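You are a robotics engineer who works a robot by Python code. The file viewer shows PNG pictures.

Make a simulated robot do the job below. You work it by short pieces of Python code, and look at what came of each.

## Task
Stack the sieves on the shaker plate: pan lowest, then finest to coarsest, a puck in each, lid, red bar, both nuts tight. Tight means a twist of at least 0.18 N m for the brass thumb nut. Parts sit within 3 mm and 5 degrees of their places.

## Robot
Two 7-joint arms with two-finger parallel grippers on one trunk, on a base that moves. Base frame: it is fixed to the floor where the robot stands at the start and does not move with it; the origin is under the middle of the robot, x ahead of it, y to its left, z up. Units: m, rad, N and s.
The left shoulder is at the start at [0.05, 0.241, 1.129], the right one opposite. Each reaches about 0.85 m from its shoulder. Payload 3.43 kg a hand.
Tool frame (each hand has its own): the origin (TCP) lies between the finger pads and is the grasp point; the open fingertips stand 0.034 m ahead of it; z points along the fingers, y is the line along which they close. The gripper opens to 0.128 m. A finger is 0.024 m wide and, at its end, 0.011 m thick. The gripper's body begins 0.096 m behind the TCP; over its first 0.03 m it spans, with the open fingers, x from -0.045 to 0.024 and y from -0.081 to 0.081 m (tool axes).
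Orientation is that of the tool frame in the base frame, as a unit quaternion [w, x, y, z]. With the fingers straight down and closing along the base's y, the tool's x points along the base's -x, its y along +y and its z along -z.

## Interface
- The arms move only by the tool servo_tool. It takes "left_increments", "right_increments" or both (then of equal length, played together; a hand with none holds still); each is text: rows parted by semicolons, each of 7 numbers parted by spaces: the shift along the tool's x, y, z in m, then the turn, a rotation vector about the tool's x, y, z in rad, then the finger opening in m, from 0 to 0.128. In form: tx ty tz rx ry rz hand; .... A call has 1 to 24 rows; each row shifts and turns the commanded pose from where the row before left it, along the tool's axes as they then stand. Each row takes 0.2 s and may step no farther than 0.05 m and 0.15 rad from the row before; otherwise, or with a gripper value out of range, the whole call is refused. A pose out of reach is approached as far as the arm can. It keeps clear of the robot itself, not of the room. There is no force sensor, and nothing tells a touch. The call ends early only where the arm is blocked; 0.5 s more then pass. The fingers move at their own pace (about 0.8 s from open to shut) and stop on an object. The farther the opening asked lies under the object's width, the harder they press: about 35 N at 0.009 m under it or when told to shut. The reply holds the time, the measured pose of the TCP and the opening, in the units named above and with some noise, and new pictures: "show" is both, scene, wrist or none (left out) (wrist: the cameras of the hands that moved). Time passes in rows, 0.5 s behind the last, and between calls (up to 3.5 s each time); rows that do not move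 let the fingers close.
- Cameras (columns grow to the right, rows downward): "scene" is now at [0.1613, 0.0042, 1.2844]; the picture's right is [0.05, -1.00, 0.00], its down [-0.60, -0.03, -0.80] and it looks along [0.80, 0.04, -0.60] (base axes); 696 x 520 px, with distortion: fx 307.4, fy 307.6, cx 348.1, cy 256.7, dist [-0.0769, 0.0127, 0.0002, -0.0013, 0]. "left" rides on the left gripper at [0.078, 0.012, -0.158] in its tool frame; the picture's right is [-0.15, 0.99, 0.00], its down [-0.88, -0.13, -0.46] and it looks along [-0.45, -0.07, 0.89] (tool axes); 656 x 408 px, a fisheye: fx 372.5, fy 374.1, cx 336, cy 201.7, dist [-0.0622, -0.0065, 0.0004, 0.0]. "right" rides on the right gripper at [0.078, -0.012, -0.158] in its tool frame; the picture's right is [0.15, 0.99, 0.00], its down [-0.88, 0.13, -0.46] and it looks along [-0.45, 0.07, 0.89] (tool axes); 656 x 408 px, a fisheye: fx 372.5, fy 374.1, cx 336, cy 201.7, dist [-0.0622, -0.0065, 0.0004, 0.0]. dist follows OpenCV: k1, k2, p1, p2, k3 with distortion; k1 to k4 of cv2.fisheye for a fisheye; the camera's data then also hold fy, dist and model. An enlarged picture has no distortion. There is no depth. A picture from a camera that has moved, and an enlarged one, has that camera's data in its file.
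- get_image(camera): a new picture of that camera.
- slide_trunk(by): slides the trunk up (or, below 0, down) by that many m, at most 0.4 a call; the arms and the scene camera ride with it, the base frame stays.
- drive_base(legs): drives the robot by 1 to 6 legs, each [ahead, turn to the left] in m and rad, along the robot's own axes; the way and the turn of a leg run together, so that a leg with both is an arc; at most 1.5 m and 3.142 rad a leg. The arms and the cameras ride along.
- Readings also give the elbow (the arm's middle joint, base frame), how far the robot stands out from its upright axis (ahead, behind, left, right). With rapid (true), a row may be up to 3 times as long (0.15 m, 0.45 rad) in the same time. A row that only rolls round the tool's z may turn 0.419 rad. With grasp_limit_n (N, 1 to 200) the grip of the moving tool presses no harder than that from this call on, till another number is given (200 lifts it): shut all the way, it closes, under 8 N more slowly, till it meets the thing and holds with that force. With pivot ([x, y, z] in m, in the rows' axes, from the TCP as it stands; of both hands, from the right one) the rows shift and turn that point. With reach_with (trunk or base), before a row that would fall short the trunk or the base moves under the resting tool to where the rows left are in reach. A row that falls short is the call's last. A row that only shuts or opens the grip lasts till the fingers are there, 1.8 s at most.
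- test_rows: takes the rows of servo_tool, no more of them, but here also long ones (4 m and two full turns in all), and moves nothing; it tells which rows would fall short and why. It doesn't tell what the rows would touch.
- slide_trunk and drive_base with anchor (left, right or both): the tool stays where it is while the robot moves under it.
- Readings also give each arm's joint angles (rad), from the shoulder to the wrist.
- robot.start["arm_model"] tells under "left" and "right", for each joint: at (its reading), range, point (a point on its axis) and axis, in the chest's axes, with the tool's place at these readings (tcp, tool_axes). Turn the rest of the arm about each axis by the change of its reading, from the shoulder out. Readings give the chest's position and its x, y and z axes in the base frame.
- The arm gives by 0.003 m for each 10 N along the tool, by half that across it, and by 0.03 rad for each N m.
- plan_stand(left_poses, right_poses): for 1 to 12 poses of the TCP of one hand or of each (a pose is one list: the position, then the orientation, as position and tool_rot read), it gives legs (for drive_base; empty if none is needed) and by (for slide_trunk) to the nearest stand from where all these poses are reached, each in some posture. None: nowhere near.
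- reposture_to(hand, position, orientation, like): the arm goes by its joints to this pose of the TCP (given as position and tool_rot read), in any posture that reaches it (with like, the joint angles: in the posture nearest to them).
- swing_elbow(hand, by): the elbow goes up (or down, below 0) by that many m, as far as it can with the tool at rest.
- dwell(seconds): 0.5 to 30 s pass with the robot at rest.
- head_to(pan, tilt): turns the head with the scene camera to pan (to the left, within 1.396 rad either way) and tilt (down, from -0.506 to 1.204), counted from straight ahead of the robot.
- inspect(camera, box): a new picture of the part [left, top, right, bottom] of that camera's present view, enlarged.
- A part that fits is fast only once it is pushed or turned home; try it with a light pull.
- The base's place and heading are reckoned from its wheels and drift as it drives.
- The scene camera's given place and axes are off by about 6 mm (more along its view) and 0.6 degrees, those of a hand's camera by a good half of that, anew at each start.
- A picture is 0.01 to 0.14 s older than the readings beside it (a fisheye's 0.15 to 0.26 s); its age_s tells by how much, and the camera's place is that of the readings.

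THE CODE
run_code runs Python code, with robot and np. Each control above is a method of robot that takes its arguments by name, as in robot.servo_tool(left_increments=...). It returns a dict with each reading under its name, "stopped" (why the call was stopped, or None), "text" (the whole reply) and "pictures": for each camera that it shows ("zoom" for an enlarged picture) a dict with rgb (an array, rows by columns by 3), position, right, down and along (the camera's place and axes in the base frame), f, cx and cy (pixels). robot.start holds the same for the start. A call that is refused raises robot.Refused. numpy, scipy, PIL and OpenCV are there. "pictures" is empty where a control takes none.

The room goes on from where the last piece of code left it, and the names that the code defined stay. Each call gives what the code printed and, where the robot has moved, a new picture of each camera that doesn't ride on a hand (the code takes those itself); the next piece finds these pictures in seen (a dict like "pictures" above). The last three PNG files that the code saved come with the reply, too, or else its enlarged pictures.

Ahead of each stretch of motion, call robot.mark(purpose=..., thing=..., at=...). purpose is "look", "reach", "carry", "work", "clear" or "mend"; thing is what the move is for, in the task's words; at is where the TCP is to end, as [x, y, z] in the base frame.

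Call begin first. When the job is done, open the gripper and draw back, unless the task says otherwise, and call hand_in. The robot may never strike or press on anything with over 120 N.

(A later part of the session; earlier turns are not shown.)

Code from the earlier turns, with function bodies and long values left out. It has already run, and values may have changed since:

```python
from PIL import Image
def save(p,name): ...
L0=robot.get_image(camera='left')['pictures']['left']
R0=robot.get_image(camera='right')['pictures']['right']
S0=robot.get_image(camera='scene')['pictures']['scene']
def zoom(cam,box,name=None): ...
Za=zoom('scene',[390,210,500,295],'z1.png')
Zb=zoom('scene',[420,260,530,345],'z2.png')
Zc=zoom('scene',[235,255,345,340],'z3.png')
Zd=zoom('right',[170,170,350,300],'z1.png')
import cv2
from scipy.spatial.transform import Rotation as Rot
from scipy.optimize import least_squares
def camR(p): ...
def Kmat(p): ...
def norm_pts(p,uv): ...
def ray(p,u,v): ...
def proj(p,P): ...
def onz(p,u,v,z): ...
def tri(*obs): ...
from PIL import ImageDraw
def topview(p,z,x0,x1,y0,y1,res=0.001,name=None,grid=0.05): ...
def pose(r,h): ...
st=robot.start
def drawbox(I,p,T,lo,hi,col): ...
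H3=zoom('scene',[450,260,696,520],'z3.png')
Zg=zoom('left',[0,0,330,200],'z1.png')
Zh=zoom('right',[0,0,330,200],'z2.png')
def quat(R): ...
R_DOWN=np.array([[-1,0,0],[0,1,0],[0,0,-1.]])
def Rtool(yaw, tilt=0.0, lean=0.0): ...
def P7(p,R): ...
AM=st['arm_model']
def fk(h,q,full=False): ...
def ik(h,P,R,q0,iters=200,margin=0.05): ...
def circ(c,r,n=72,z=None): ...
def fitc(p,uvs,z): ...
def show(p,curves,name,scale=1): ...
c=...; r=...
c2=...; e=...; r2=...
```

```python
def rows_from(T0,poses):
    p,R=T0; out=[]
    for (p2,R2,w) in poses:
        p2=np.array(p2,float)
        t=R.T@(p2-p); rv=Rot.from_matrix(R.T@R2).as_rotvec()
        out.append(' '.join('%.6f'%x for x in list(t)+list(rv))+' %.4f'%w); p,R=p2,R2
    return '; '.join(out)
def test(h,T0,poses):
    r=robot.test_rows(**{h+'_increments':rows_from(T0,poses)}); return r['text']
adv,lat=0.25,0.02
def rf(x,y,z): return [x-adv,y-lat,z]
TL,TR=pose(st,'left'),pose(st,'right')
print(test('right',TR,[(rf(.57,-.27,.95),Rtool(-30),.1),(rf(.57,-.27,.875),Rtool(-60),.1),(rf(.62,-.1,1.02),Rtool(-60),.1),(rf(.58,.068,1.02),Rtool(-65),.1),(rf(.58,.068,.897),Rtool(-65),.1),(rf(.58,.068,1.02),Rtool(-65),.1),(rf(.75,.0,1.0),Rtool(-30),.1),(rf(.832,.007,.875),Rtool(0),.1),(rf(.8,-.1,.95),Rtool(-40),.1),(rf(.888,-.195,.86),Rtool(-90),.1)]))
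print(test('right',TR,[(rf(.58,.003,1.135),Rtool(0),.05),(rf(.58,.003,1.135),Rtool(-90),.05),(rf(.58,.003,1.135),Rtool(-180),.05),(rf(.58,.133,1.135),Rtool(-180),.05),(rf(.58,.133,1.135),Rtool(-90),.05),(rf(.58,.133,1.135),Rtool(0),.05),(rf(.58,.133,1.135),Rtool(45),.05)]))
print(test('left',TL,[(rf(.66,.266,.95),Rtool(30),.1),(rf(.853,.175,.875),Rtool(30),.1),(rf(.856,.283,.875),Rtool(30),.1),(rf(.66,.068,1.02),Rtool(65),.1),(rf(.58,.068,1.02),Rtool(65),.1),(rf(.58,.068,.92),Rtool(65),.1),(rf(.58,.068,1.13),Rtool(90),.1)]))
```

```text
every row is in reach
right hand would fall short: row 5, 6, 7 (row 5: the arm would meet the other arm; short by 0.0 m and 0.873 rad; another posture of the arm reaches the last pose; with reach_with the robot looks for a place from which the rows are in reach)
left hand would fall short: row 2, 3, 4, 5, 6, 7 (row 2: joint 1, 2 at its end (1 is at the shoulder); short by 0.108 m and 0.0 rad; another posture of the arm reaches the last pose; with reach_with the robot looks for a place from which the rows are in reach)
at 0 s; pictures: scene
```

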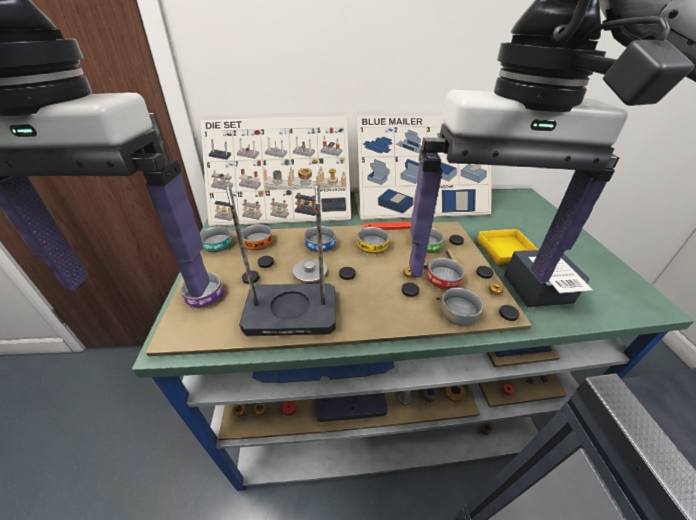

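```python
CH=np.array([0,0,1.129])
def ik_elbow(h,P,R,q0,ez):
    # IK with elbow height ez (chest frame) as far as possible
    lo,hi=np.array(AM[h]['range']).T
    def f(q):
        p,Rt,pts,axs=fk(h,q,True)
        return np.r_[10*(P-p),3*Rot.from_matrix(R@Rt.T).as_rotvec(),0.3*(pts[3,2]-ez)]
    s=least_squares(f,np.clip(q0,lo+0.011,hi-0.011),bounds=(lo+0.01,hi-0.01)); p,Rt,pts,axs=fk(h,s.x,True)
    return s.x,np.linalg.norm(P-p),pts
qf=[1.9,0.54,-1.34,1.67,1.91,-1.92,1.23]
for nm,p,yaw,ez in [('park',(.68,.34,1.02),20,0.08),('orange',(.853,.175,.875),30,0.03),('teal',(.856,.283,.875),0,0.03),('purple',(.66,.266,.875),30,0.05),('puckB',(.70,.165,.865),0,0.08),('plate low',(.58,.068,.92),65,0.12),('plate high',(.58,.068,1.10),65,0.2),('plate high',(.58,.068,1.10),90,0.2),('plate low',(.58,.068,.92),-115,0.12),('lid',(.71,.03,.88),30,0.1)]:
    q,e,pts=ik_elbow('left',np.array(rf(*p))-CH,Rtool(yaw),qf,ez); print(nm,yaw,q.round(2),round(e,4),'elbow',(pts[3]+CH+[adv,lat,0]).round(3))
qn=[1.9,0.54,-1.34,1.67,-1.23,1.92,-1.92]
for nm,p,yaw,ez in [('pan',(.57,-.27,.875),0,0.05),('blue',(.832,.007,.875),0,0.03),('bar',(.888,-.195,.86),-90,0.0),('plate low',(.58,.068,.897),-65,0.12),('plate high',(.58,.068,1.10),-65,0.2),('nut',(.58,.003,1.135),0,0.2),('nutL',(.58,.133,1.135),0,0.2)]:
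    q,e,pts=ik_elbow('right',np.array(rf(*p))-CH,Rtool(yaw),qn,ez); print(nm,yaw,q.round(2),round(e,4),'elbow',(pts[3]+CH+[adv,lat,0]).round(3))
q0=np.array(st['left_joint angles'])
for base in (qf,qn):
    q1,e,pts=ik_elbow('left',np.array([0.38,0.35,1.05])-CH,Rtool(20),base,0.12); print(q1)
    for s in np.linspace(0,1,9):
        p,Rt,pts,axs=fk('left',q0+s*(q1-q0),True); print(round(s,2),(p+CH).round(3),Rt[:,2].round(2),(pts[3]+CH).round(2))
```

```text
park 20 [ 2.1   1.07 -1.84  1.81  1.86 -1.71  1.08] 0.0 elbow [0.446 0.523 1.209]
orange 30 [ 1.69  0.29 -1.91  0.96  1.85 -1.39  1.15] 0.0 elbow [0.601 0.332 1.159]
teal 0 [ 1.7   0.5  -1.93  0.98  1.84 -1.39  0.44] 0.0 elbow [0.58  0.392 1.159]
purple 30 [ 1.87  0.95 -2.    2.01  1.65 -1.34  1.54] 0.0 elbow [0.488 0.503 1.179]
puckB 0 [ 1.9   0.55 -2.09  1.79  1.79 -1.19  1.12] 0.0 elbow [0.561 0.409 1.209]
plate low 65 [ 2.01  0.36 -1.9   2.09  1.86 -1.24  2.74] 0.0 elbow [0.571 0.354 1.249]
plate high 65 [ 2.33  0.39 -1.71  1.85  2.29 -1.55  2.54] 0.0 elbow [0.515 0.362 1.329]
plate high 90 [ 2.33  0.39 -1.71  1.85  2.29 -1.55  2.98] 0.0 elbow [0.515 0.362 1.329]
plate low -115 [ 2.01  0.36 -1.9   2.09  1.86 -1.24 -0.4 ] 0.0 elbow [0.571 0.354 1.249]
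lid 30 [ 1.93  0.13 -2.09  1.51  1.99 -1.16  1.73] 0.0 elbow [0.593 0.283 1.229]
pan 0 [ 2.14  1.25 -2.27  2.34 -1.55  1.34 -2.11] 0.0 elbow [ 0.402 -0.51   1.179]
blue 0 [ 1.69 -0.05 -1.96  0.78 -1.2   1.39 -2.37] 0.0 elbow [ 0.607 -0.187  1.159]
bar -90 [ 1.59  0.28 -1.79  0.67 -1.39  1.45 -1.19] 0.0 elbow [ 0.604 -0.287  1.129]
plate low -65 [ 1.99  0.02 -1.93  1.84 -1.22  1.15 -0.35] 0.0 elbow [ 0.586 -0.209  1.249]
plate high -65 [ 2.28  0.09 -1.64  1.61 -0.87  1.55 -0.53] 0.0 elbow [ 0.538 -0.23   1.329]
nut 0 [ 2.29  0.29 -1.58  1.7  -0.86  1.67 -1.7 ] 0.0 elbow [ 0.527 -0.29   1.329]
nutL 0 [ 2.29 -0.13 -1.58  1.29 -0.86  1.67 -1.69] 0.0 elbow [ 0.53  -0.16   1.329]
[ 2.6388  1.1323 -2.3359  1.9258  2.0194 -1.6653  0.9984]
0.0 [0.374 0.232 1.099] [-0. -0. -1.] [0.16 0.45 1.33]
0.12 [0.365 0.334 1.122] [ 0.1  -0.03 -0.99] [0.08 0.48 1.32]
0.25 [0.341 0.4   1.113] [ 0.16 -0.14 -0.98] [0.02 0.51 1.27]
0.38 [0.33 0.42 1.08] [ 0.19 -0.29 -0.94] [0.   0.54 1.21]
0.5 [0.338 0.401 1.046] [ 0.16 -0.42 -0.89] [0.02 0.55 1.16]
0.62 [0.355 0.362 1.027] [ 0.09 -0.48 -0.87] [0.06 0.55 1.14]
0.75 [0.369 0.327 1.022] [ 0.01 -0.42 -0.91] [0.11 0.55 1.15]
0.88 [0.378 0.319 1.028] [-0.02 -0.24 -0.97] [0.14 0.53 1.19]
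1.0 [0.38 0.35 1.05] [-0. -0. -1.] [0.13 0.52 1.25]
[ 2.6389  1.1323 -2.3358  1.9256 -1.1221  1.6655 -2.1433]
0.0 [0.374 0.232 1.099] [-0. -0. -1.] [0.16 0.45 1.33]
0.12 [0.486 0.356 1.17 ] [ 0.61  0.06 -0.79] [0.08 0.48 1.32]
0.25 [0.522 0.465 1.259] [ 0.92  0.14 -0.36] [0.02 0.51 1.27]
0.38 [0.521 0.499 1.316] [1.   0.04 0.06] [0.   0.54 1.21]
0.5 [0.513 0.435 1.333] [ 0.9  -0.28  0.33] [0.02 0.55 1.16]
0.62 [0.486 0.307 1.303] [ 0.64 -0.71  0.3 ] [0.06 0.55 1.14]
0.75 [0.434 0.2   1.211] [ 0.28 -0.95 -0.11] [0.11 0.55 1.15]
0.88 [0.395 0.21  1.091] [ 0.05 -0.71 -0.71] [0.14 0.53 1.19]
1.0 [0.38 0.35 1.05] [-0. -0. -1.] [0.13 0.52 1.25]
at 0 s; pictures: none, as the robot has not moved
```

```python
from scipy.spatial.transform import Slerp
CMD={h:[*pose(st,h),0.128] for h in ('left','right')}
LAST=dict(st); LOG=[]
def upd(r):
    LAST.update({k:v for k,v in r.items() if k not in('pictures',)}); return r
def plan(T0,keys,vmax=0.22,wmax=0.65,acc=0.45,blend=0.04):
    """T0=[p,R,w]; keys=list of dict(p,R,w,v,b). returns poses at 0.2 s"""
    K=[dict(p=np.array(T0[0],float),R=T0[1],w=T0[2])]
    for k in keys:
        k=dict(k); k['p']=np.array(k.get('p',K[-1]['p']),float); k.setdefault('R',K[-1]['R']); k.setdefault('w',K[-1]['w']); K.append(k)
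    n=len(K)-1
    sl=Slerp(np.arange(n+1),Rot.from_matrix([k['R'] for k in K]))
    ang=[np.linalg.norm(Rot.from_matrix(K[i]['R'].T@K[i+1]['R']).as_rotvec()) for i in range(n)]
    Ls=[max(np.linalg.norm(K[i+1]['p']-K[i]['p']),ang[i]*vmax/wmax,1e-4) for i in range(n)]
    Pk=np.array([k['p'] for k in K])
    def lin(u): return np.array([np.interp(u,np.arange(n+1),Pk[:,j]) for j in range(3)]).T
    u=np.concatenate([np.linspace(i,i+1,200,endpoint=False) for i in range(n)]+[[n]])
    P=lin(u)
    for i in range(1,n):
        b=K[i].get('b',blend)
        if b<=0: continue
        a0=min(0.5,b/Ls[i-1]);a1=min(0.5,b/Ls[i])
        m=(u>=i-a0)&(u<=i+a1); uu=u[m]; t=np.where(uu<i,0.5*(uu-(i-a0))/a0,0.5+0.5*(uu-i)/a1)[:,None]
        P[m]=(1-t)**2*lin(i-a0)+2*t*(1-t)*Pk[i]+t**2*lin(i+a1)
    seg=np.minimum(u[:-1].astype(int),n-1)
    ds=np.maximum(np.maximum(np.linalg.norm(np.diff(P,axis=0),axis=1),np.array(ang)[seg]/200*vmax/wmax),1e-7)
    vl=np.array([K[i+1].get('v',vmax) for i in range(n)])[seg]; v=np.r_[0,np.minimum(vl[:-1],vl[1:]),0]
    for i in range(1,len(v)): v[i]=min(v[i],np.sqrt(v[i-1]**2+2*acc*ds[i-1]))
    for i in range(len(v)-2,-1,-1): v[i]=min(v[i],np.sqrt(v[i+1]**2+2*acc*ds[i]))
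    t=np.r_[0,np.cumsum(2*ds/(v[:-1]+v[1:]+1e-9))]; N=max(1,int(np.ceil(t[-1]/0.2)))
    out=[]
    for tt in np.linspace(0,t[-1],N+1)[1:]:
        uu=min(np.interp(tt,t,u),n); p=np.array([np.interp(tt,t,P[:,j]) for j in range(3)])
        out.append((p,sl(uu).as_matrix(),K[min(int(np.ceil(uu-1e-9)),n)]['w']))
    return out
def err(h,r=None):
    p,R=pose(r or LAST,h); return (p-CMD[h][0])*1000, np.degrees(Rot.from_matrix(R@CMD[h][1].T).as_rotvec())
def run(left=None,right=None,show='none',quiet=False,**kw):
    ps={h:list(x) for h,x in (('left',left),('right',right)) if x}
    N=max(len(x) for x in ps.values())
    for x in ps.values(): x+= [x[-1]]*(N-len(x))
    for s in range(0,N,24):
        args={h+'_increments':rows_from(CMD[h][:2],x[s:s+24]) for h,x in ps.items()}
        r=upd(robot.servo_tool(show=show,**args,**kw))
        for h,x in ps.items(): CMD[h]=list(x[s:s+24][-1])
        if r['stopped']:
            print('STOPPED',r['stopped']); print(r['text'])
            for h in ps: CMD[h]=[*pose(r,h),CMD[h][2]]
            raise RuntimeError('stopped')
    if not quiet:
        for h in ps:
            e=err(h); print(h,'rows',N,'t',r['time_s'],'pos',r[h+'_position'],'err mm',e[0].round(1),'deg',e[1].round(2),'w',r[h+'_width'],'q',r[h+'_joint angles'],'elbow',r[h+'_elbow'])
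    return r
def chk(h,poses,T0=None):
    T0=T0 or CMD[h][:2]
    idx=np.unique(np.linspace(0,len(poses)-1,min(24,len(poses))).round().astype(int))
    return test(h,T0,[poses[i] for i in idx])
robot.mark(purpose='reach',thing='puck',at=[0.38,0.35,1.05])
r=upd(robot.reposture_to(hand='left',position=[0.38,0.35,1.05],orientation=quat(Rtool(20)),like=[2.4,1.1,-2.1,1.9,2.0,-1.7,1.0])); print(r['text'])
CMD['left']=[np.array([0.38,0.35,1.05]),Rtool(20),0.128]
robot.mark(purpose='reach',thing='pan',at=[0.325,-0.275,1.04])
pl=plan(CMD['right'],[dict(p=[0.325,-0.275,1.04],R=Rtool(-3),w=0.105)])
print(chk('right',pl)); r=run(right=pl)
```

```text
time_s: 5.8
left_position: [0.3801, 0.3496, 1.0505]
left_tool_rot: [0.001, -0.175, 0.985, 0.0]
left_width: 0.1279
left_joint angles: [2.375, 1.208, -2.005, 1.932, 1.937, -1.78, 1.052]
left_elbow: [0.1442, 0.5248, 1.2162]
right_position: [0.4217, -0.1274, 1.0963]
right_tool_rot: [0.001, 0.0, 1.0, 0.001]
right_width: 0.128
right_joint angles: [1.899, 0.543, -1.347, 1.677, -1.23, 1.918, -1.915]
right_elbow: [0.3084, -0.386, 1.2219]
trunk travel left (down, up): [-0.3, 0.101]
robot x, y, heading: [-0.0025, -0.0022, -0.003]
stands out: [0.467, 0.28, 0.592, 0.451]
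chest position: [-0.0011, -0.0003, 1.1299]
chest axes: [[1.0, 0.0, -0.0001], [0.0, 1.0, 0.0], [0.0001, 0.0, 1.0]]
head pan, tilt: [0.045, 0.649]
every row is in reach
right rows 7 t 7.5 pos [0.3265, -0.2759, 1.04] err mm [ 1.5 -0.9  0. ] deg [0.12 0.11 0.14] w 0.1049 q [2.018, 1.182, -1.515, 2.194, -1.148, 1.841, -2.016] elbow [0.1734, -0.5212, 1.1859]
at 8 s; pictures: scene
```

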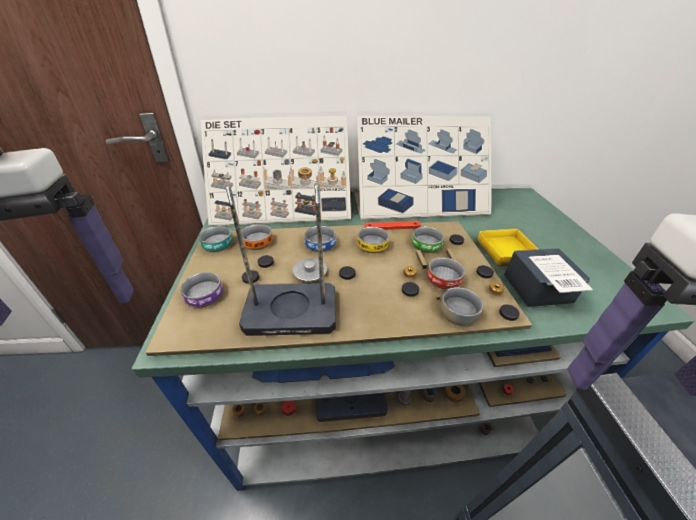

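```python
r=robot.get_image(camera='scene'); print(r.keys()); S1=r['pictures']['scene']; print({k:v for k,v in S1.items() if k!='rgb'})
A={}
for nm,box in dict(a=[140,215,290,327],b=[215,170,345,268],c=[230,255,350,345],d=[345,210,465,300],e=[420,225,540,335],f=[140,290,260,380],g=[280,215,400,305]).items():
    A[nm]=zoom('scene',box)
save(A['d'],'z1.png')
L1=robot.get_image(camera='left')['pictures']['left']; save(L1,'z2.png')
R1=robot.get_image(camera='right')['pictures']['right']; save(R1,'z3.png')
def tf(x,y,z,adv=0.255,th=0.17):
    # table coordinates -> robot frame after one arc
    c=np.array([adv*np.sin(th)/th,adv*(1-np.cos(th))/th]); w=Rot.from_euler('z',7,degrees=True).apply([x,y,z])
    return Rot.from_euler('z',-th).apply(w-[c[0],c[1],0])
TRn=CMD['right'][:2]; TLn=CMD['left'][:2]
for y in (0.003,0.133):
  print(test('right',TRn,[(tf(.58,-0.1,1.135),Rtool(0),.05)]+[(tf(.58,y,1.135),Rtool(a),.05) for a in (0,60,0,-45,-90,-135,-180,-225,-260)]))
print(test('left',TLn,[(tf(.66,.266,.95),Rtool(30),.1),(tf(.853,.175,.875),Rtool(30),.1),(tf(.856,.283,.875),Rtool(30),.1),(tf(.66,.068,1.02),Rtool(62),.1),(tf(.58,.068,1.02),Rtool(62),.1),(tf(.58,.068,.92),Rtool(62),.1),(tf(.58,.068,1.13),Rtool(62),.1)]))
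print(test('right',TRn,[(tf(.57,-.27,.875),Rtool(-3),.1),(tf(.62,-.1,1.02),Rtool(-60),.1),(tf(.58,.068,1.02),Rtool(-68),.1),(tf(.58,.068,.897),Rtool(-68),.1),(tf(.58,.068,1.02),Rtool(-68),.1),(tf(.75,.0,1.0),Rtool(-30),.1),(tf(.832,.007,.875),Rtool(0),.1),(tf(.8,-.1,.95),Rtool(-40),.1),(tf(.888,-.195,.86),Rtool(-90),.1)]))
```

```text
dict_keys(['stopped', 'text', 'taken', 'pictures'])
{'position': array([0.1613, 0.0042, 1.2834]), 'right': array([ 0.0457, -0.999 ,  0.    ]), 'down': array([-0.6041, -0.0276, -0.7964]), 'along': array([ 0.7956,  0.0364, -0.6048]), 'f': 307.4, 'cx': 348.1, 'cy': 256.7, 'fy': 307.6, 'dist': array([-0.0769,  0.0127,  0.0002, -0.0013,  0.    ]), 'model': 'radial', 'age_s': 0.041}
every row is in reach
every row is in reach
every row is in reach
every row is in reach
at 8 s; pictures: scene, z1.png, z2.png, z3.png
```

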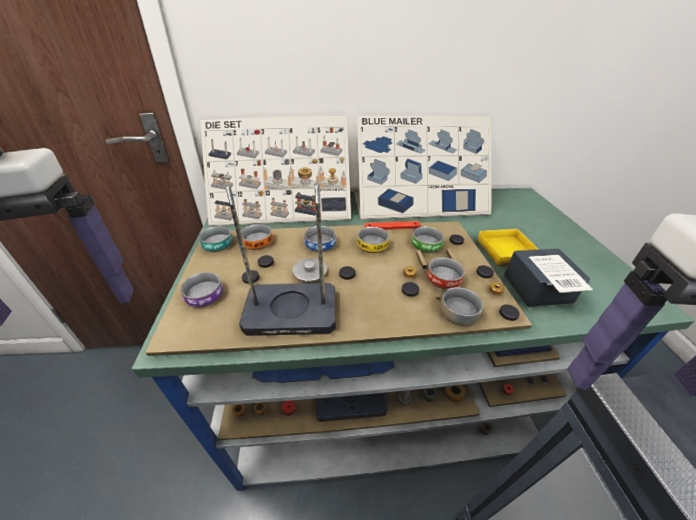

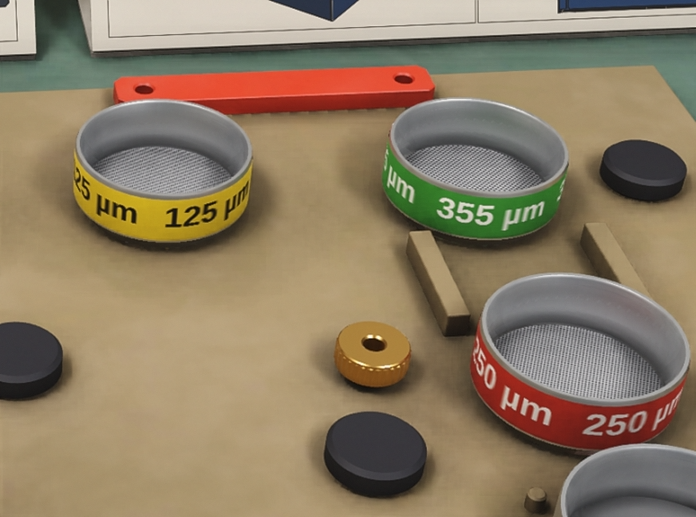

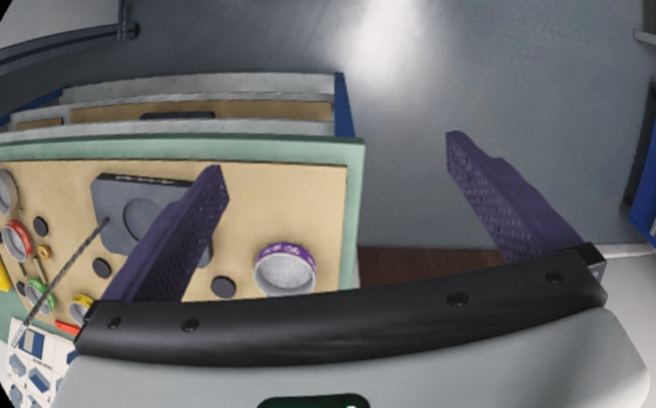

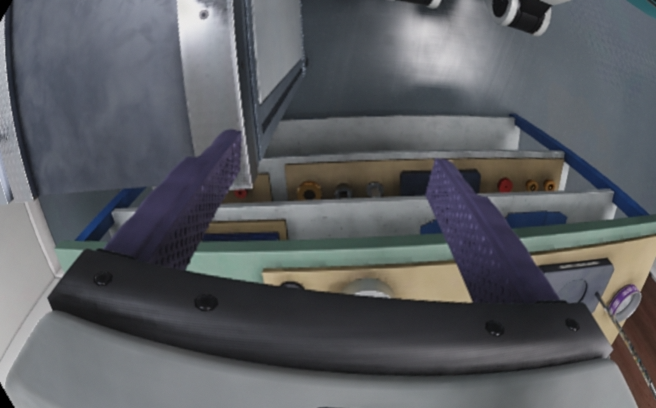

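```python
print('left knee',tri((Zg,595,455),(R1,522,30)))
print('shelf',tri((L1,336,72),(R1,513,116)), tri((L1,333,95),(R1,564,150)), tri((L1,365,140),(S1,133,367)))
robot.mark(purpose='reach',thing='pan',at=[0.62,-0.195,1.04])
r=upd(robot.drive_base(legs=[[0.255,0.17]])); print(r['text'])
```

```text
left knee (array([0.1802, 0.1194, 0.4393]), [0.0069, 0.0069])
shelf (array([0.4487, 0.3643, 0.0232]), [0.0006, 0.0006]) (array([0.4533, 0.36  , 0.38  ]), [0.0058, 0.0058]) (array([0.4237, 0.3872, 0.8279]), [0.0075, 0.0075])
time_s: 13.7
left_position: [0.5491, 0.4167, 1.0495]
left_tool_rot: [0.001, -0.244, 0.97, 0.0]
left_width: 0.1279
left_joint angles: [2.379, 1.204, -2.002, 1.927, 1.941, -1.785, 1.051]
left_elbow: [0.2899, 0.5557, 1.2125]
right_position: [0.5833, -0.2108, 1.0394]
right_tool_rot: [-0.002, -0.045, 0.999, 0.0]
right_width: 0.1049
right_joint angles: [2.016, 1.178, -1.517, 2.19, -1.147, 1.843, -2.014]
right_elbow: [0.4674, -0.4738, 1.1884]
trunk travel left (down, up): [-0.299, 0.102]
robot x, y, heading: [0.2223, 0.0187, 0.145]
stands out: [0.427, 0.28, 0.592, 0.582]
chest position: [0.2226, 0.0154, 1.1263]
chest axes: [[0.9896, 0.1439, 0.0], [-0.1439, 0.9896, 0.0], [0.0, 0.0, 1.0]]
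head pan, tilt: [0.045, 0.649]
stopped in leg 1: the robot was blocked (the scanner: something stands in the base's way); the commanded pose is now the measured one
at 14 s; pictures: scene
```

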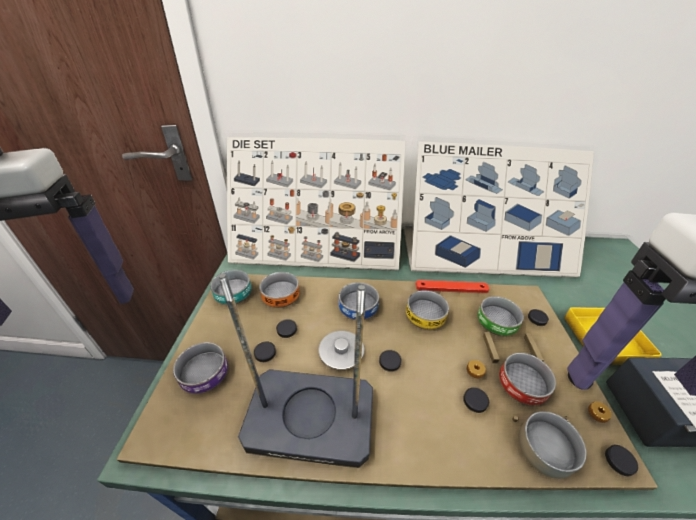

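```python
for h in ('left','right'): CMD[h][:2]=pose(r,h)
S2=robot.get_image(camera='scene')['pictures']['scene']; print({k:v for k,v in S2.items() if k!='rgb'})
L2=robot.get_image(camera='left')['pictures']['left']; save(L2,'z2.png')
R2=robot.get_image(camera='right')['pictures']['right']; save(R2,'z3.png')
topview(S2,0.83,0.42,1.0,-0.45,0.5,res=0.0008,name='z1.png')
```

```text
{'position': array([0.3809, 0.0432, 1.2834]), 'right': array([ 0.189, -0.982,  0.   ]), 'down': array([-0.5939, -0.1143, -0.7964]), 'along': array([ 0.782 ,  0.1505, -0.6048]), 'f': 307.4, 'cx': 348.1, 'cy': 256.7, 'fy': 307.6, 'dist': array([-0.0769,  0.0127,  0.0002, -0.0013,  0.    ]), 'model': 'radial', 'age_s': 0.046}
at 14 s; pictures: z2.png, z3.png, z1.png
```

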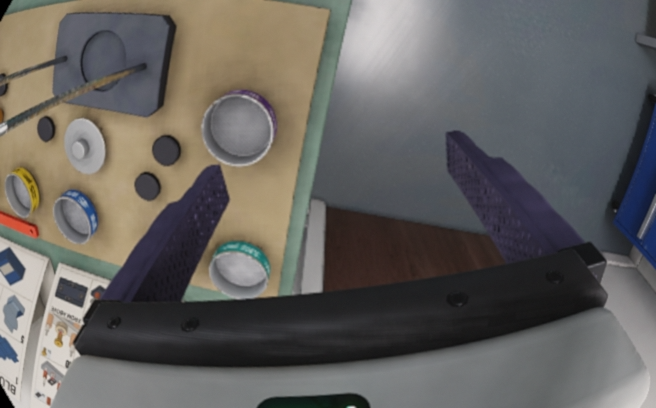

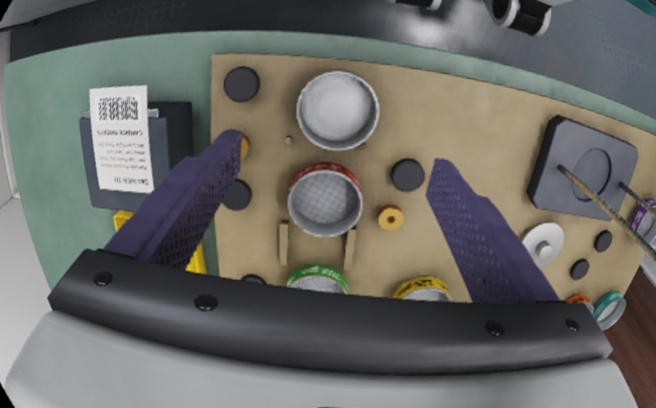

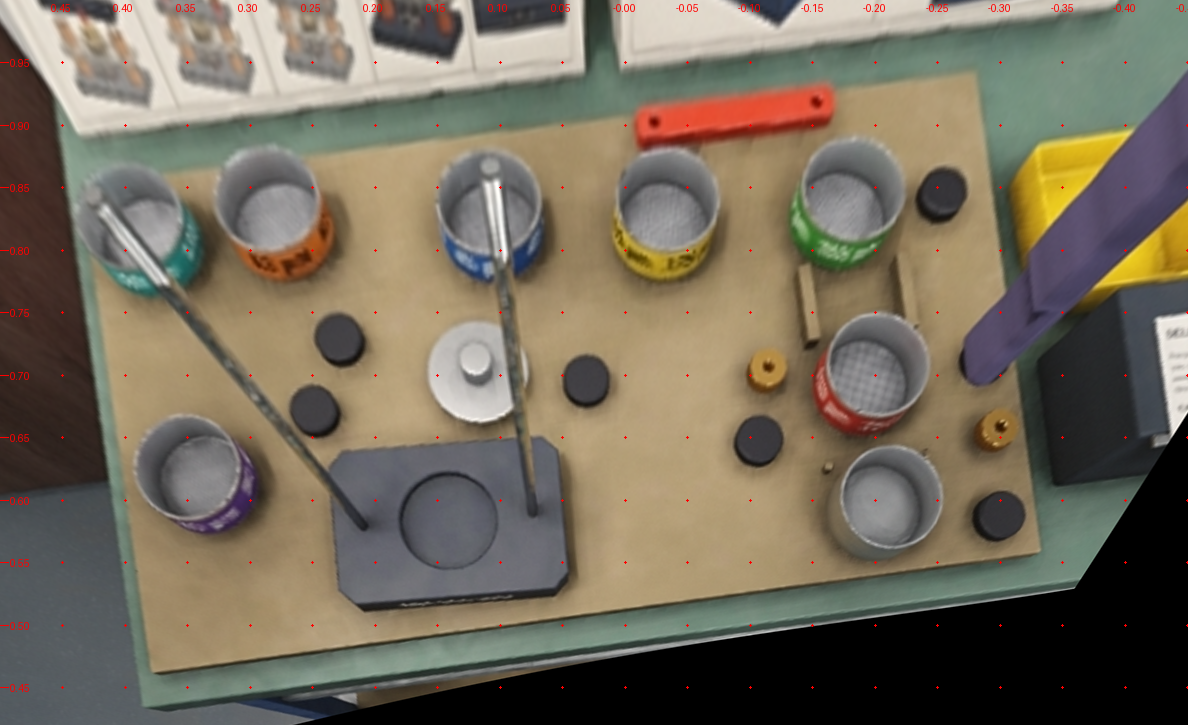

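```python
FULL={'scene':S2,'left':L2,'right':R2}
def look(cam,P,rad,name=None,full=None):
    F=full or FULL[cam]; P=np.array(P,float)
    d=P-F['position']; dist=np.linalg.norm(d); d/=dist
    a=np.cross(d,[0.3,0.5,0.8]);a/=np.linalg.norm(a);b=np.cross(d,a)
    t=np.linspace(0,6.28,16); uv=proj(F,P+rad*(np.outer(np.cos(t),a)+np.outer(np.sin(t),b)))
    H,W=F['rgb'].shape[:2]
    box=[max(0,np.floor(uv[:,0].min())),max(0,np.floor(uv[:,1].min())),min(W,np.ceil(uv[:,0].max())),min(H,np.ceil(uv[:,1].max()))]
    return zoom(cam,box,name)
OBJ={'purple':(0.612,0.338),'teal':(0.80,0.38),'orange':(0.815,0.275),'blue':(0.815,0.105),'yellow':(0.815,-0.03),'green':(0.822,-0.172),'red':(0.69,-0.188),'pan':(0.59,-0.203),
 'pA':(0.723,0.227),'pB':(0.667,0.245),'pC':(0.692,0.031),'pD':(0.643,-0.106),'pE':(0.838,-0.25),'pF':(0.705,-0.283),'pG':(0.585,-0.295),'n1':(0.70,-0.112),'n2':(0.652,-0.292),'lid':(0.698,0.117)}
ZS={}
ZS['s1']=look('scene',[0.66,0.28,0.84],0.10); ZS['s2']=look('scene',[0.80,0.33,0.85],0.11); ZS['s3']=look('scene',[0.76,0.06,0.84],0.12)
ZS['s4']=look('scene',[0.86,-0.11,0.84],0.14); ZS['s5']=look('scene',[0.68,-0.16,0.84],0.095); ZS['s6']=look('scene',[0.61,-0.25,0.84],0.095); ZS['s7']=look('scene',[0.57,0.138,0.85],0.11)
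ZS['s8']=look('scene',[0.57,0.138,1.08],0.08); ZS['s9']=look('scene',[0.82,-0.22,0.84],0.08)
ZS['r1']=look('right',[0.60,-0.25,0.84],0.09); ZS['r2']=look('right',[0.69,-0.16,0.84],0.095); ZS['r3']=look('right',[0.57,0.138,0.85],0.11); ZS['r4']=look('right',[0.70,0.18,0.84],0.11); ZS['r5']=look('right',[0.73,-0.25,0.84],0.08)
ZS['l1']=look('left',[0.66,0.29,0.84],0.11); ZS['l2']=look('left',[0.57,0.138,0.85],0.11); ZS['l3']=look('left',[0.76,0.06,0.84],0.14); ZS['l4']=look('left',[0.80,0.38,0.84],0.07)
def mosaic(ps,name,cols=3,w=520,labels=None):
    ims=[]
    for i,p in enumerate(ps):
        a=p['rgb'] if isinstance(p,dict) else np.array(p)
        I=Image.fromarray(a); s=w/max(I.size); I=I.resize((int(I.width*s),int(I.height*s)),Image.LANCZOS)
        if labels: ImageDraw.Draw(I).text((4,4),labels[i],fill=(255,255,0))
        ims.append(I)
    hh=max(I.height for I in ims); M=Image.new('RGB',(w*cols,hh*((len(ims)+cols-1)//cols)))
    for i,I in enumerate(ims): M.paste(I,((i%cols)*w,(i//cols)*hh))
    M.save(name)
ks=list(ZS); mosaic([ZS[k] for k in ks[:9]],'z1.png',labels=ks[:9]); mosaic([ZS[k] for k in ks[9:]],'z2.png',labels=ks[9:],w=450); save(ZS['s8'],'z3.png')
print({k:(round(v['f']),v['rgb'].shape[:2]) for k,v in ZS.items()})
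```

```text
{'s1': (1270, (517, 696)), 's2': (1454, (517, 696)), 's3': (1186, (517, 696)), 's4': (1107, (517, 696)), 's5': (1129, (517, 696)), 's6': (882, (517, 696)), 's7': (860, (517, 696)), 's8': (899, (517, 696)), 's9': (1759, (517, 696)), 'r1': (1198, (656, 656)), 'r2': (1363, (656, 656)), 'r3': (829, (656, 656)), 'r4': (884, (656, 656)), 'r5': (1628, (656, 656)), 'l1': (993, (656, 656)), 'l2': (534, (656, 656)), 'l3': (693, (656, 656)), 'l4': (1984, (656, 656))}
at 14 s; pictures: z1.png, z2.png, z3.png
```

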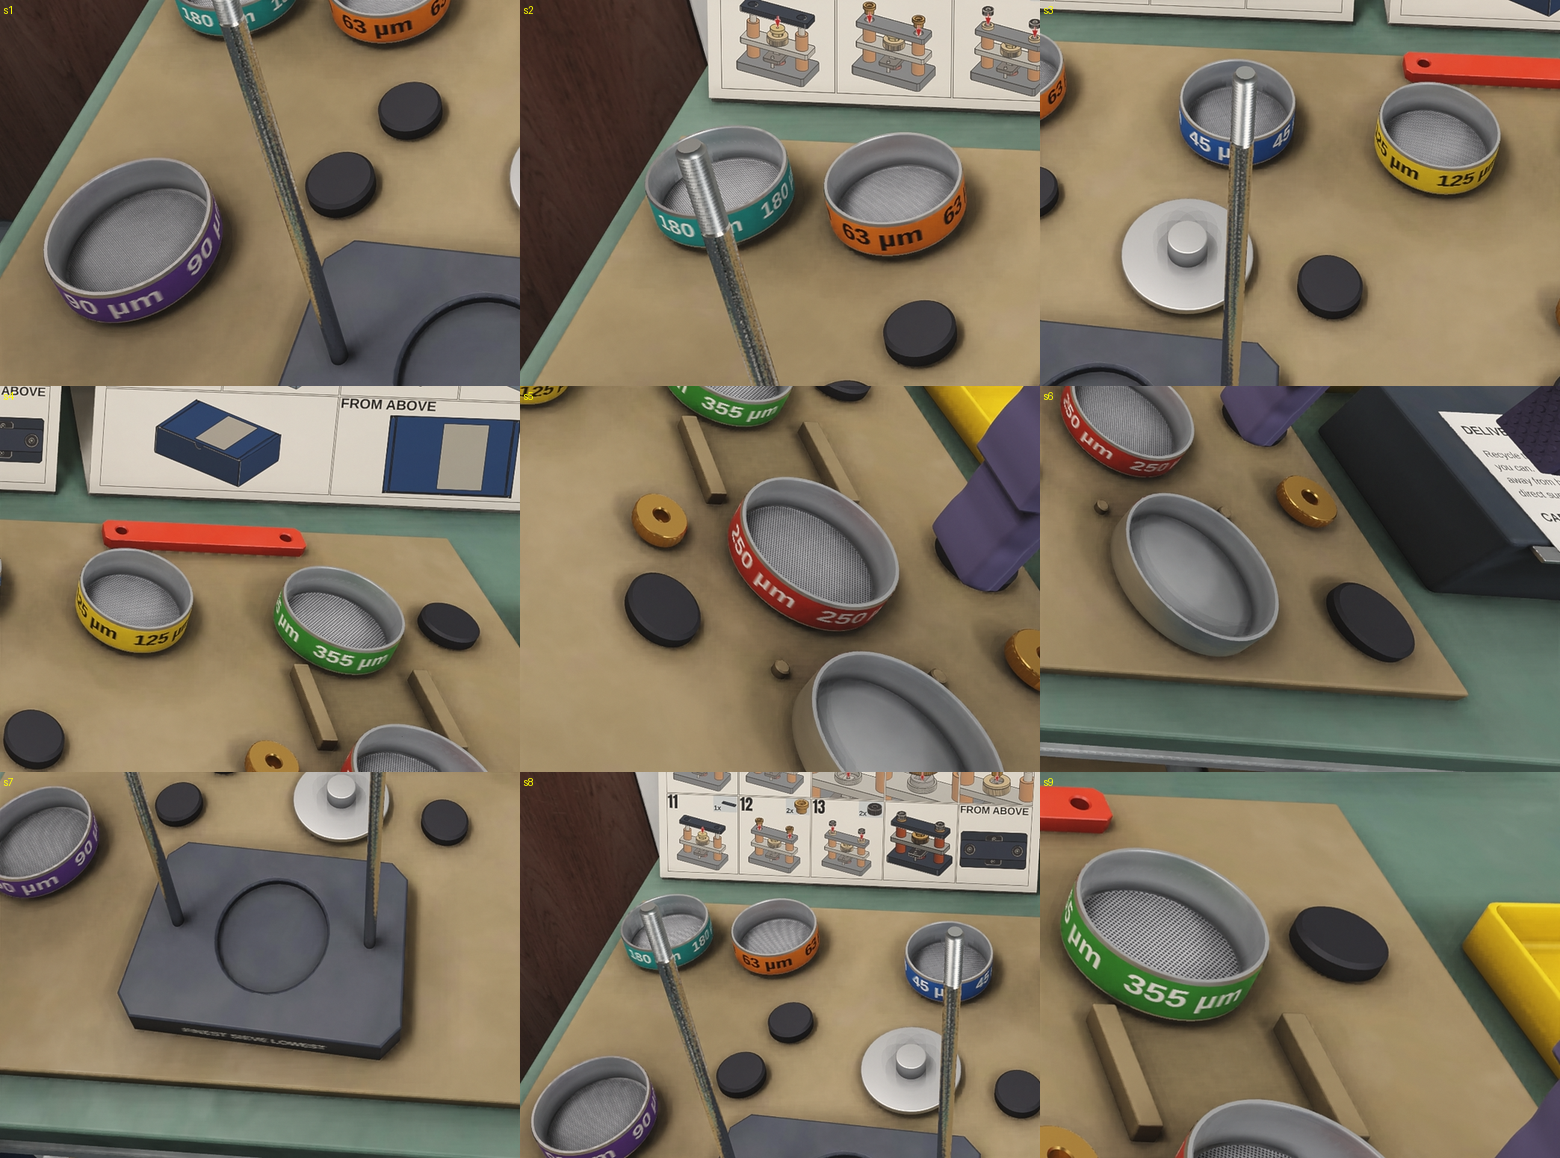

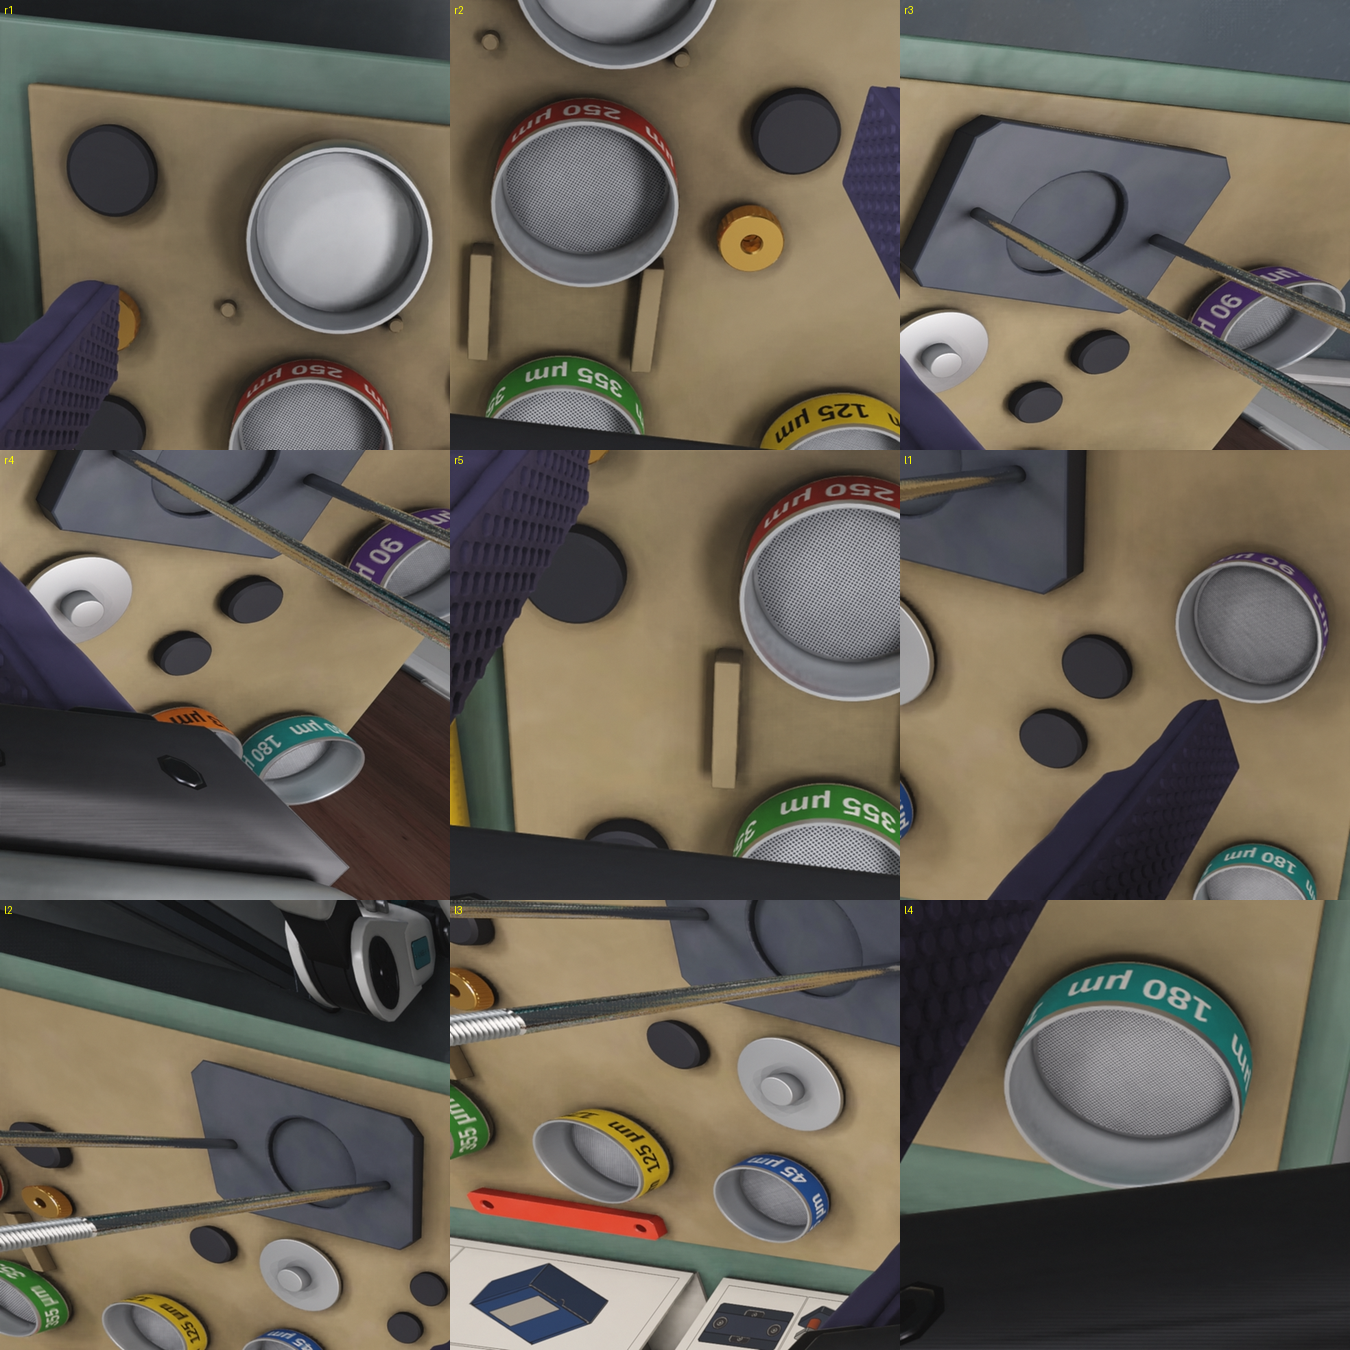

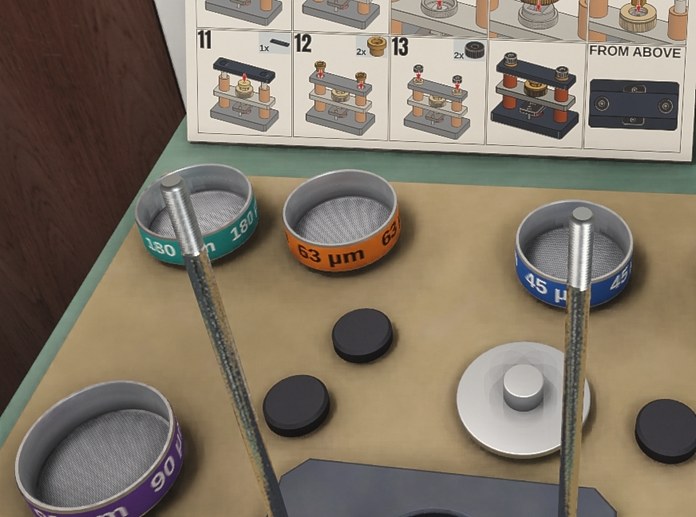

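```python
from scipy.ndimage import map_coordinates, gaussian_filter
def gray(p,s=0.8):
    k='_g%s'%s
    if k not in p: p[k]=gaussian_filter(p['rgb'].astype(np.float32).mean(2),s)
    return p[k]
def samp(img,uv): return map_coordinates(img,[uv[...,1],uv[...,0]],order=1,mode='constant',cval=np.nan)
def normals(uv):
    t=np.roll(uv,-1,0)-np.roll(uv,1,0); n=np.c_[t[:,1],-t[:,0]]; n/=np.linalg.norm(n,axis=1)[:,None]+1e-12
    if np.mean(np.sum(n*(uv-uv.mean(0)),1))<0: n=-n
    return n
def fproj(p,P):
    c=(np.asarray(P,float).reshape(-1,3)-p['position'])@(p['_R'] if '_R' in p else camR(p))
    if 'model' not in p: return c[:,:2]/c[:,2:]*p['f']+[p['cx'],p['cy']]
    return proj(p,P)
def ppm(p,P):  # px per metre
    return p['f']/((np.array(P)-p['position'])@np.array(p['along']))
def resp(p,uv,n,kind,wpx):
    g=gray(p)
    if kind=='ridge':
        a,b,c=samp(g,uv-n*wpx),samp(g,uv),samp(g,uv+n*wpx); return np.minimum(b-a,b-c)*0.7+0.15*(2*b-a-c)
    if kind=='dark': return np.log(samp(g,uv+n*wpx)+10)-np.log(samp(g,uv-n*wpx)+10)
    if kind=='bright': return np.log(samp(g,uv-n*wpx)+10)-np.log(samp(g,uv+n*wpx)+10)
def detect(p,uv,kind,wpx,coarse,fine,thr):
    n=normals(uv)
    if coarse:
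        s=np.arange(-coarse,coarse+1,1.0); sh=np.stack(np.meshgrid(s,s),-1).reshape(-1,1,2)
        rr=np.nan_to_num(resp(p,uv[None]+sh,n[None],kind,wpx)); sc=np.clip(rr,-thr*2,thr*4).mean(1); uv=uv+sh[sc.argmax(),0]
    s=np.arange(-fine,fine+0.01,0.25); rr=resp(p,uv[:,None]+s[None,:,None]*n[:,None],n[:,None],kind,wpx)
    ok=~np.isnan(rr).any(1); rr=np.nan_to_num(rr); j=rr.argmax(1); ok&=(rr.max(1)>thr)&(j>0)&(j<len(s)-1)
    return (uv+s[j][:,None]*n)[ok],n[ok]
def puck_pts(c,z0,r,h,ch=0.0015):
    return np.vstack([circ([c[0],c[1],z0+h],r-ch,90),circ([c[0],c[1],z0+h-ch],r,90),circ([c[0],c[1],z0+ch],r,90),circ([c[0],c[1],z0],r-ch,90)])
def hull_uv(uv,N=60):
    H=cv2.convexHull(uv.astype(np.float32))[:,0].astype(float); H=np.vstack([H,H[:1]]); s=np.r_[0,np.cumsum(np.linalg.norm(np.diff(H,axis=0),axis=1))]
    t=np.linspace(0,s[-1],N,endpoint=False); return np.c_[np.interp(t,s,H[:,0]),np.interp(t,s,H[:,1])]
CAL={c:np.zeros(6) for c in ('scene','left','right')}
def corr(p,cam,cal=None,base=None,extra=None):
    d=(CAL[cam] if cal is None else cal)
    if extra is not None: d=d+extra
    q={k:v for k,v in p.items()}; R=p.get('_R0')
    if R is None: R=p['_R0']=camR(p)
    pos=p['position']+R@d[:3]; R=R@Rot.from_rotvec(d[3:]).as_matrix()
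    if base is not None:
        B=Rot.from_euler('z',base[2]).as_matrix(); pos=B@pos+[base[0],base[1],0]; R=B@R
    q.update(position=pos,right=R[:,0],down=R[:,1],along=R[:,2],_R=R); q.pop('_R0',None); return q
SIEVES=['pan','blue','orange','purple','yellow','teal','red','green']; PUCKS=['pA','pB','pC','pD','pE','pF','pG']
G=dict(z0=0.827,hs=0.030,Rs=0.039,rp=0.019,hp=0.010)
VIEWS={ 's1':['purple','pA','pB'],'s2':['orange','teal','pA'],'s3':['blue','yellow','pC'],'s4':['yellow','green','pE','pC'],'s5':['red','pD'],'s6':['pan','pG'],'s9':['green','pE'],
 'r1':['pan','pG'],'r2':['red','pD'],'r3':['pA','pB'],'r4':['pA','pB'],'l1':['purple','pA','pB'],'l3':['yellow','blue','pC'],'l4':['teal'],'l2':['pC','pA','pB']}
OBS=[]
def addobs(p,cam,grp,objs,coarse=0.012,base=None):
    gray(p); q=corr(p,cam,base=base); ims=[]
    for o in objs:
        c=OBJ[o]; k=ppm(q,[c[0],c[1],0.84])
        if o in SIEVES:
            uv=fproj(q,circ([c[0],c[1],G['z0']+G['hs']],G['Rs'],90)[:-1]); pts,n=detect(p,uv,'ridge',max(2,0.0014*k),int(coarse*k),max(3,0.0015*k),5)
        else:
            uv=hull_uv(fproj(q,puck_pts(c,G['z0'],G['rp'],G['hp']))); pts,n=detect(p,uv,'dark',1.5,int(coarse*k),max(3,0.0015*k),0.12)
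        OBS.append(dict(p=p,cam=cam,grp=grp,o=o,pts=pts,n=n)); ims.append(pts)
    I=Image.fromarray(p['rgb']); d=ImageDraw.Draw(I)
    for pts in ims:
        for u,v in pts: d.ellipse([u-1.5,v-1.5,u+1.5,v+1.5],fill=(255,0,255))
    return I
ims=[addobs(ZS[k],{'s':'scene','r':'right','l':'left'}[k[0]],k[0]+'2',v) for k,v in VIEWS.items()]
OLD=[(A['a'],'scene','s1',['purple','teal','orange','pA']),(A['d'],'scene','s1',['yellow','green','red','pD','pE']),(A['e'],'scene','s1',['pan','red','pF','pG','pE']),(A['g'],'scene','s1',['blue','yellow','pC']),(Zd,'right','r0',['pan','pD']),(ZS['r5'],'right','r2',['pF'])]
ims+=[addobs(*a,coarse=0.014) for a in OLD]
mosaic(ims[:12],'z1.png',cols=4,w=400); mosaic(ims[12:],'z2.png',cols=3,w=480)
```

```text
at 14 s; pictures: z1.png, z2.png
```

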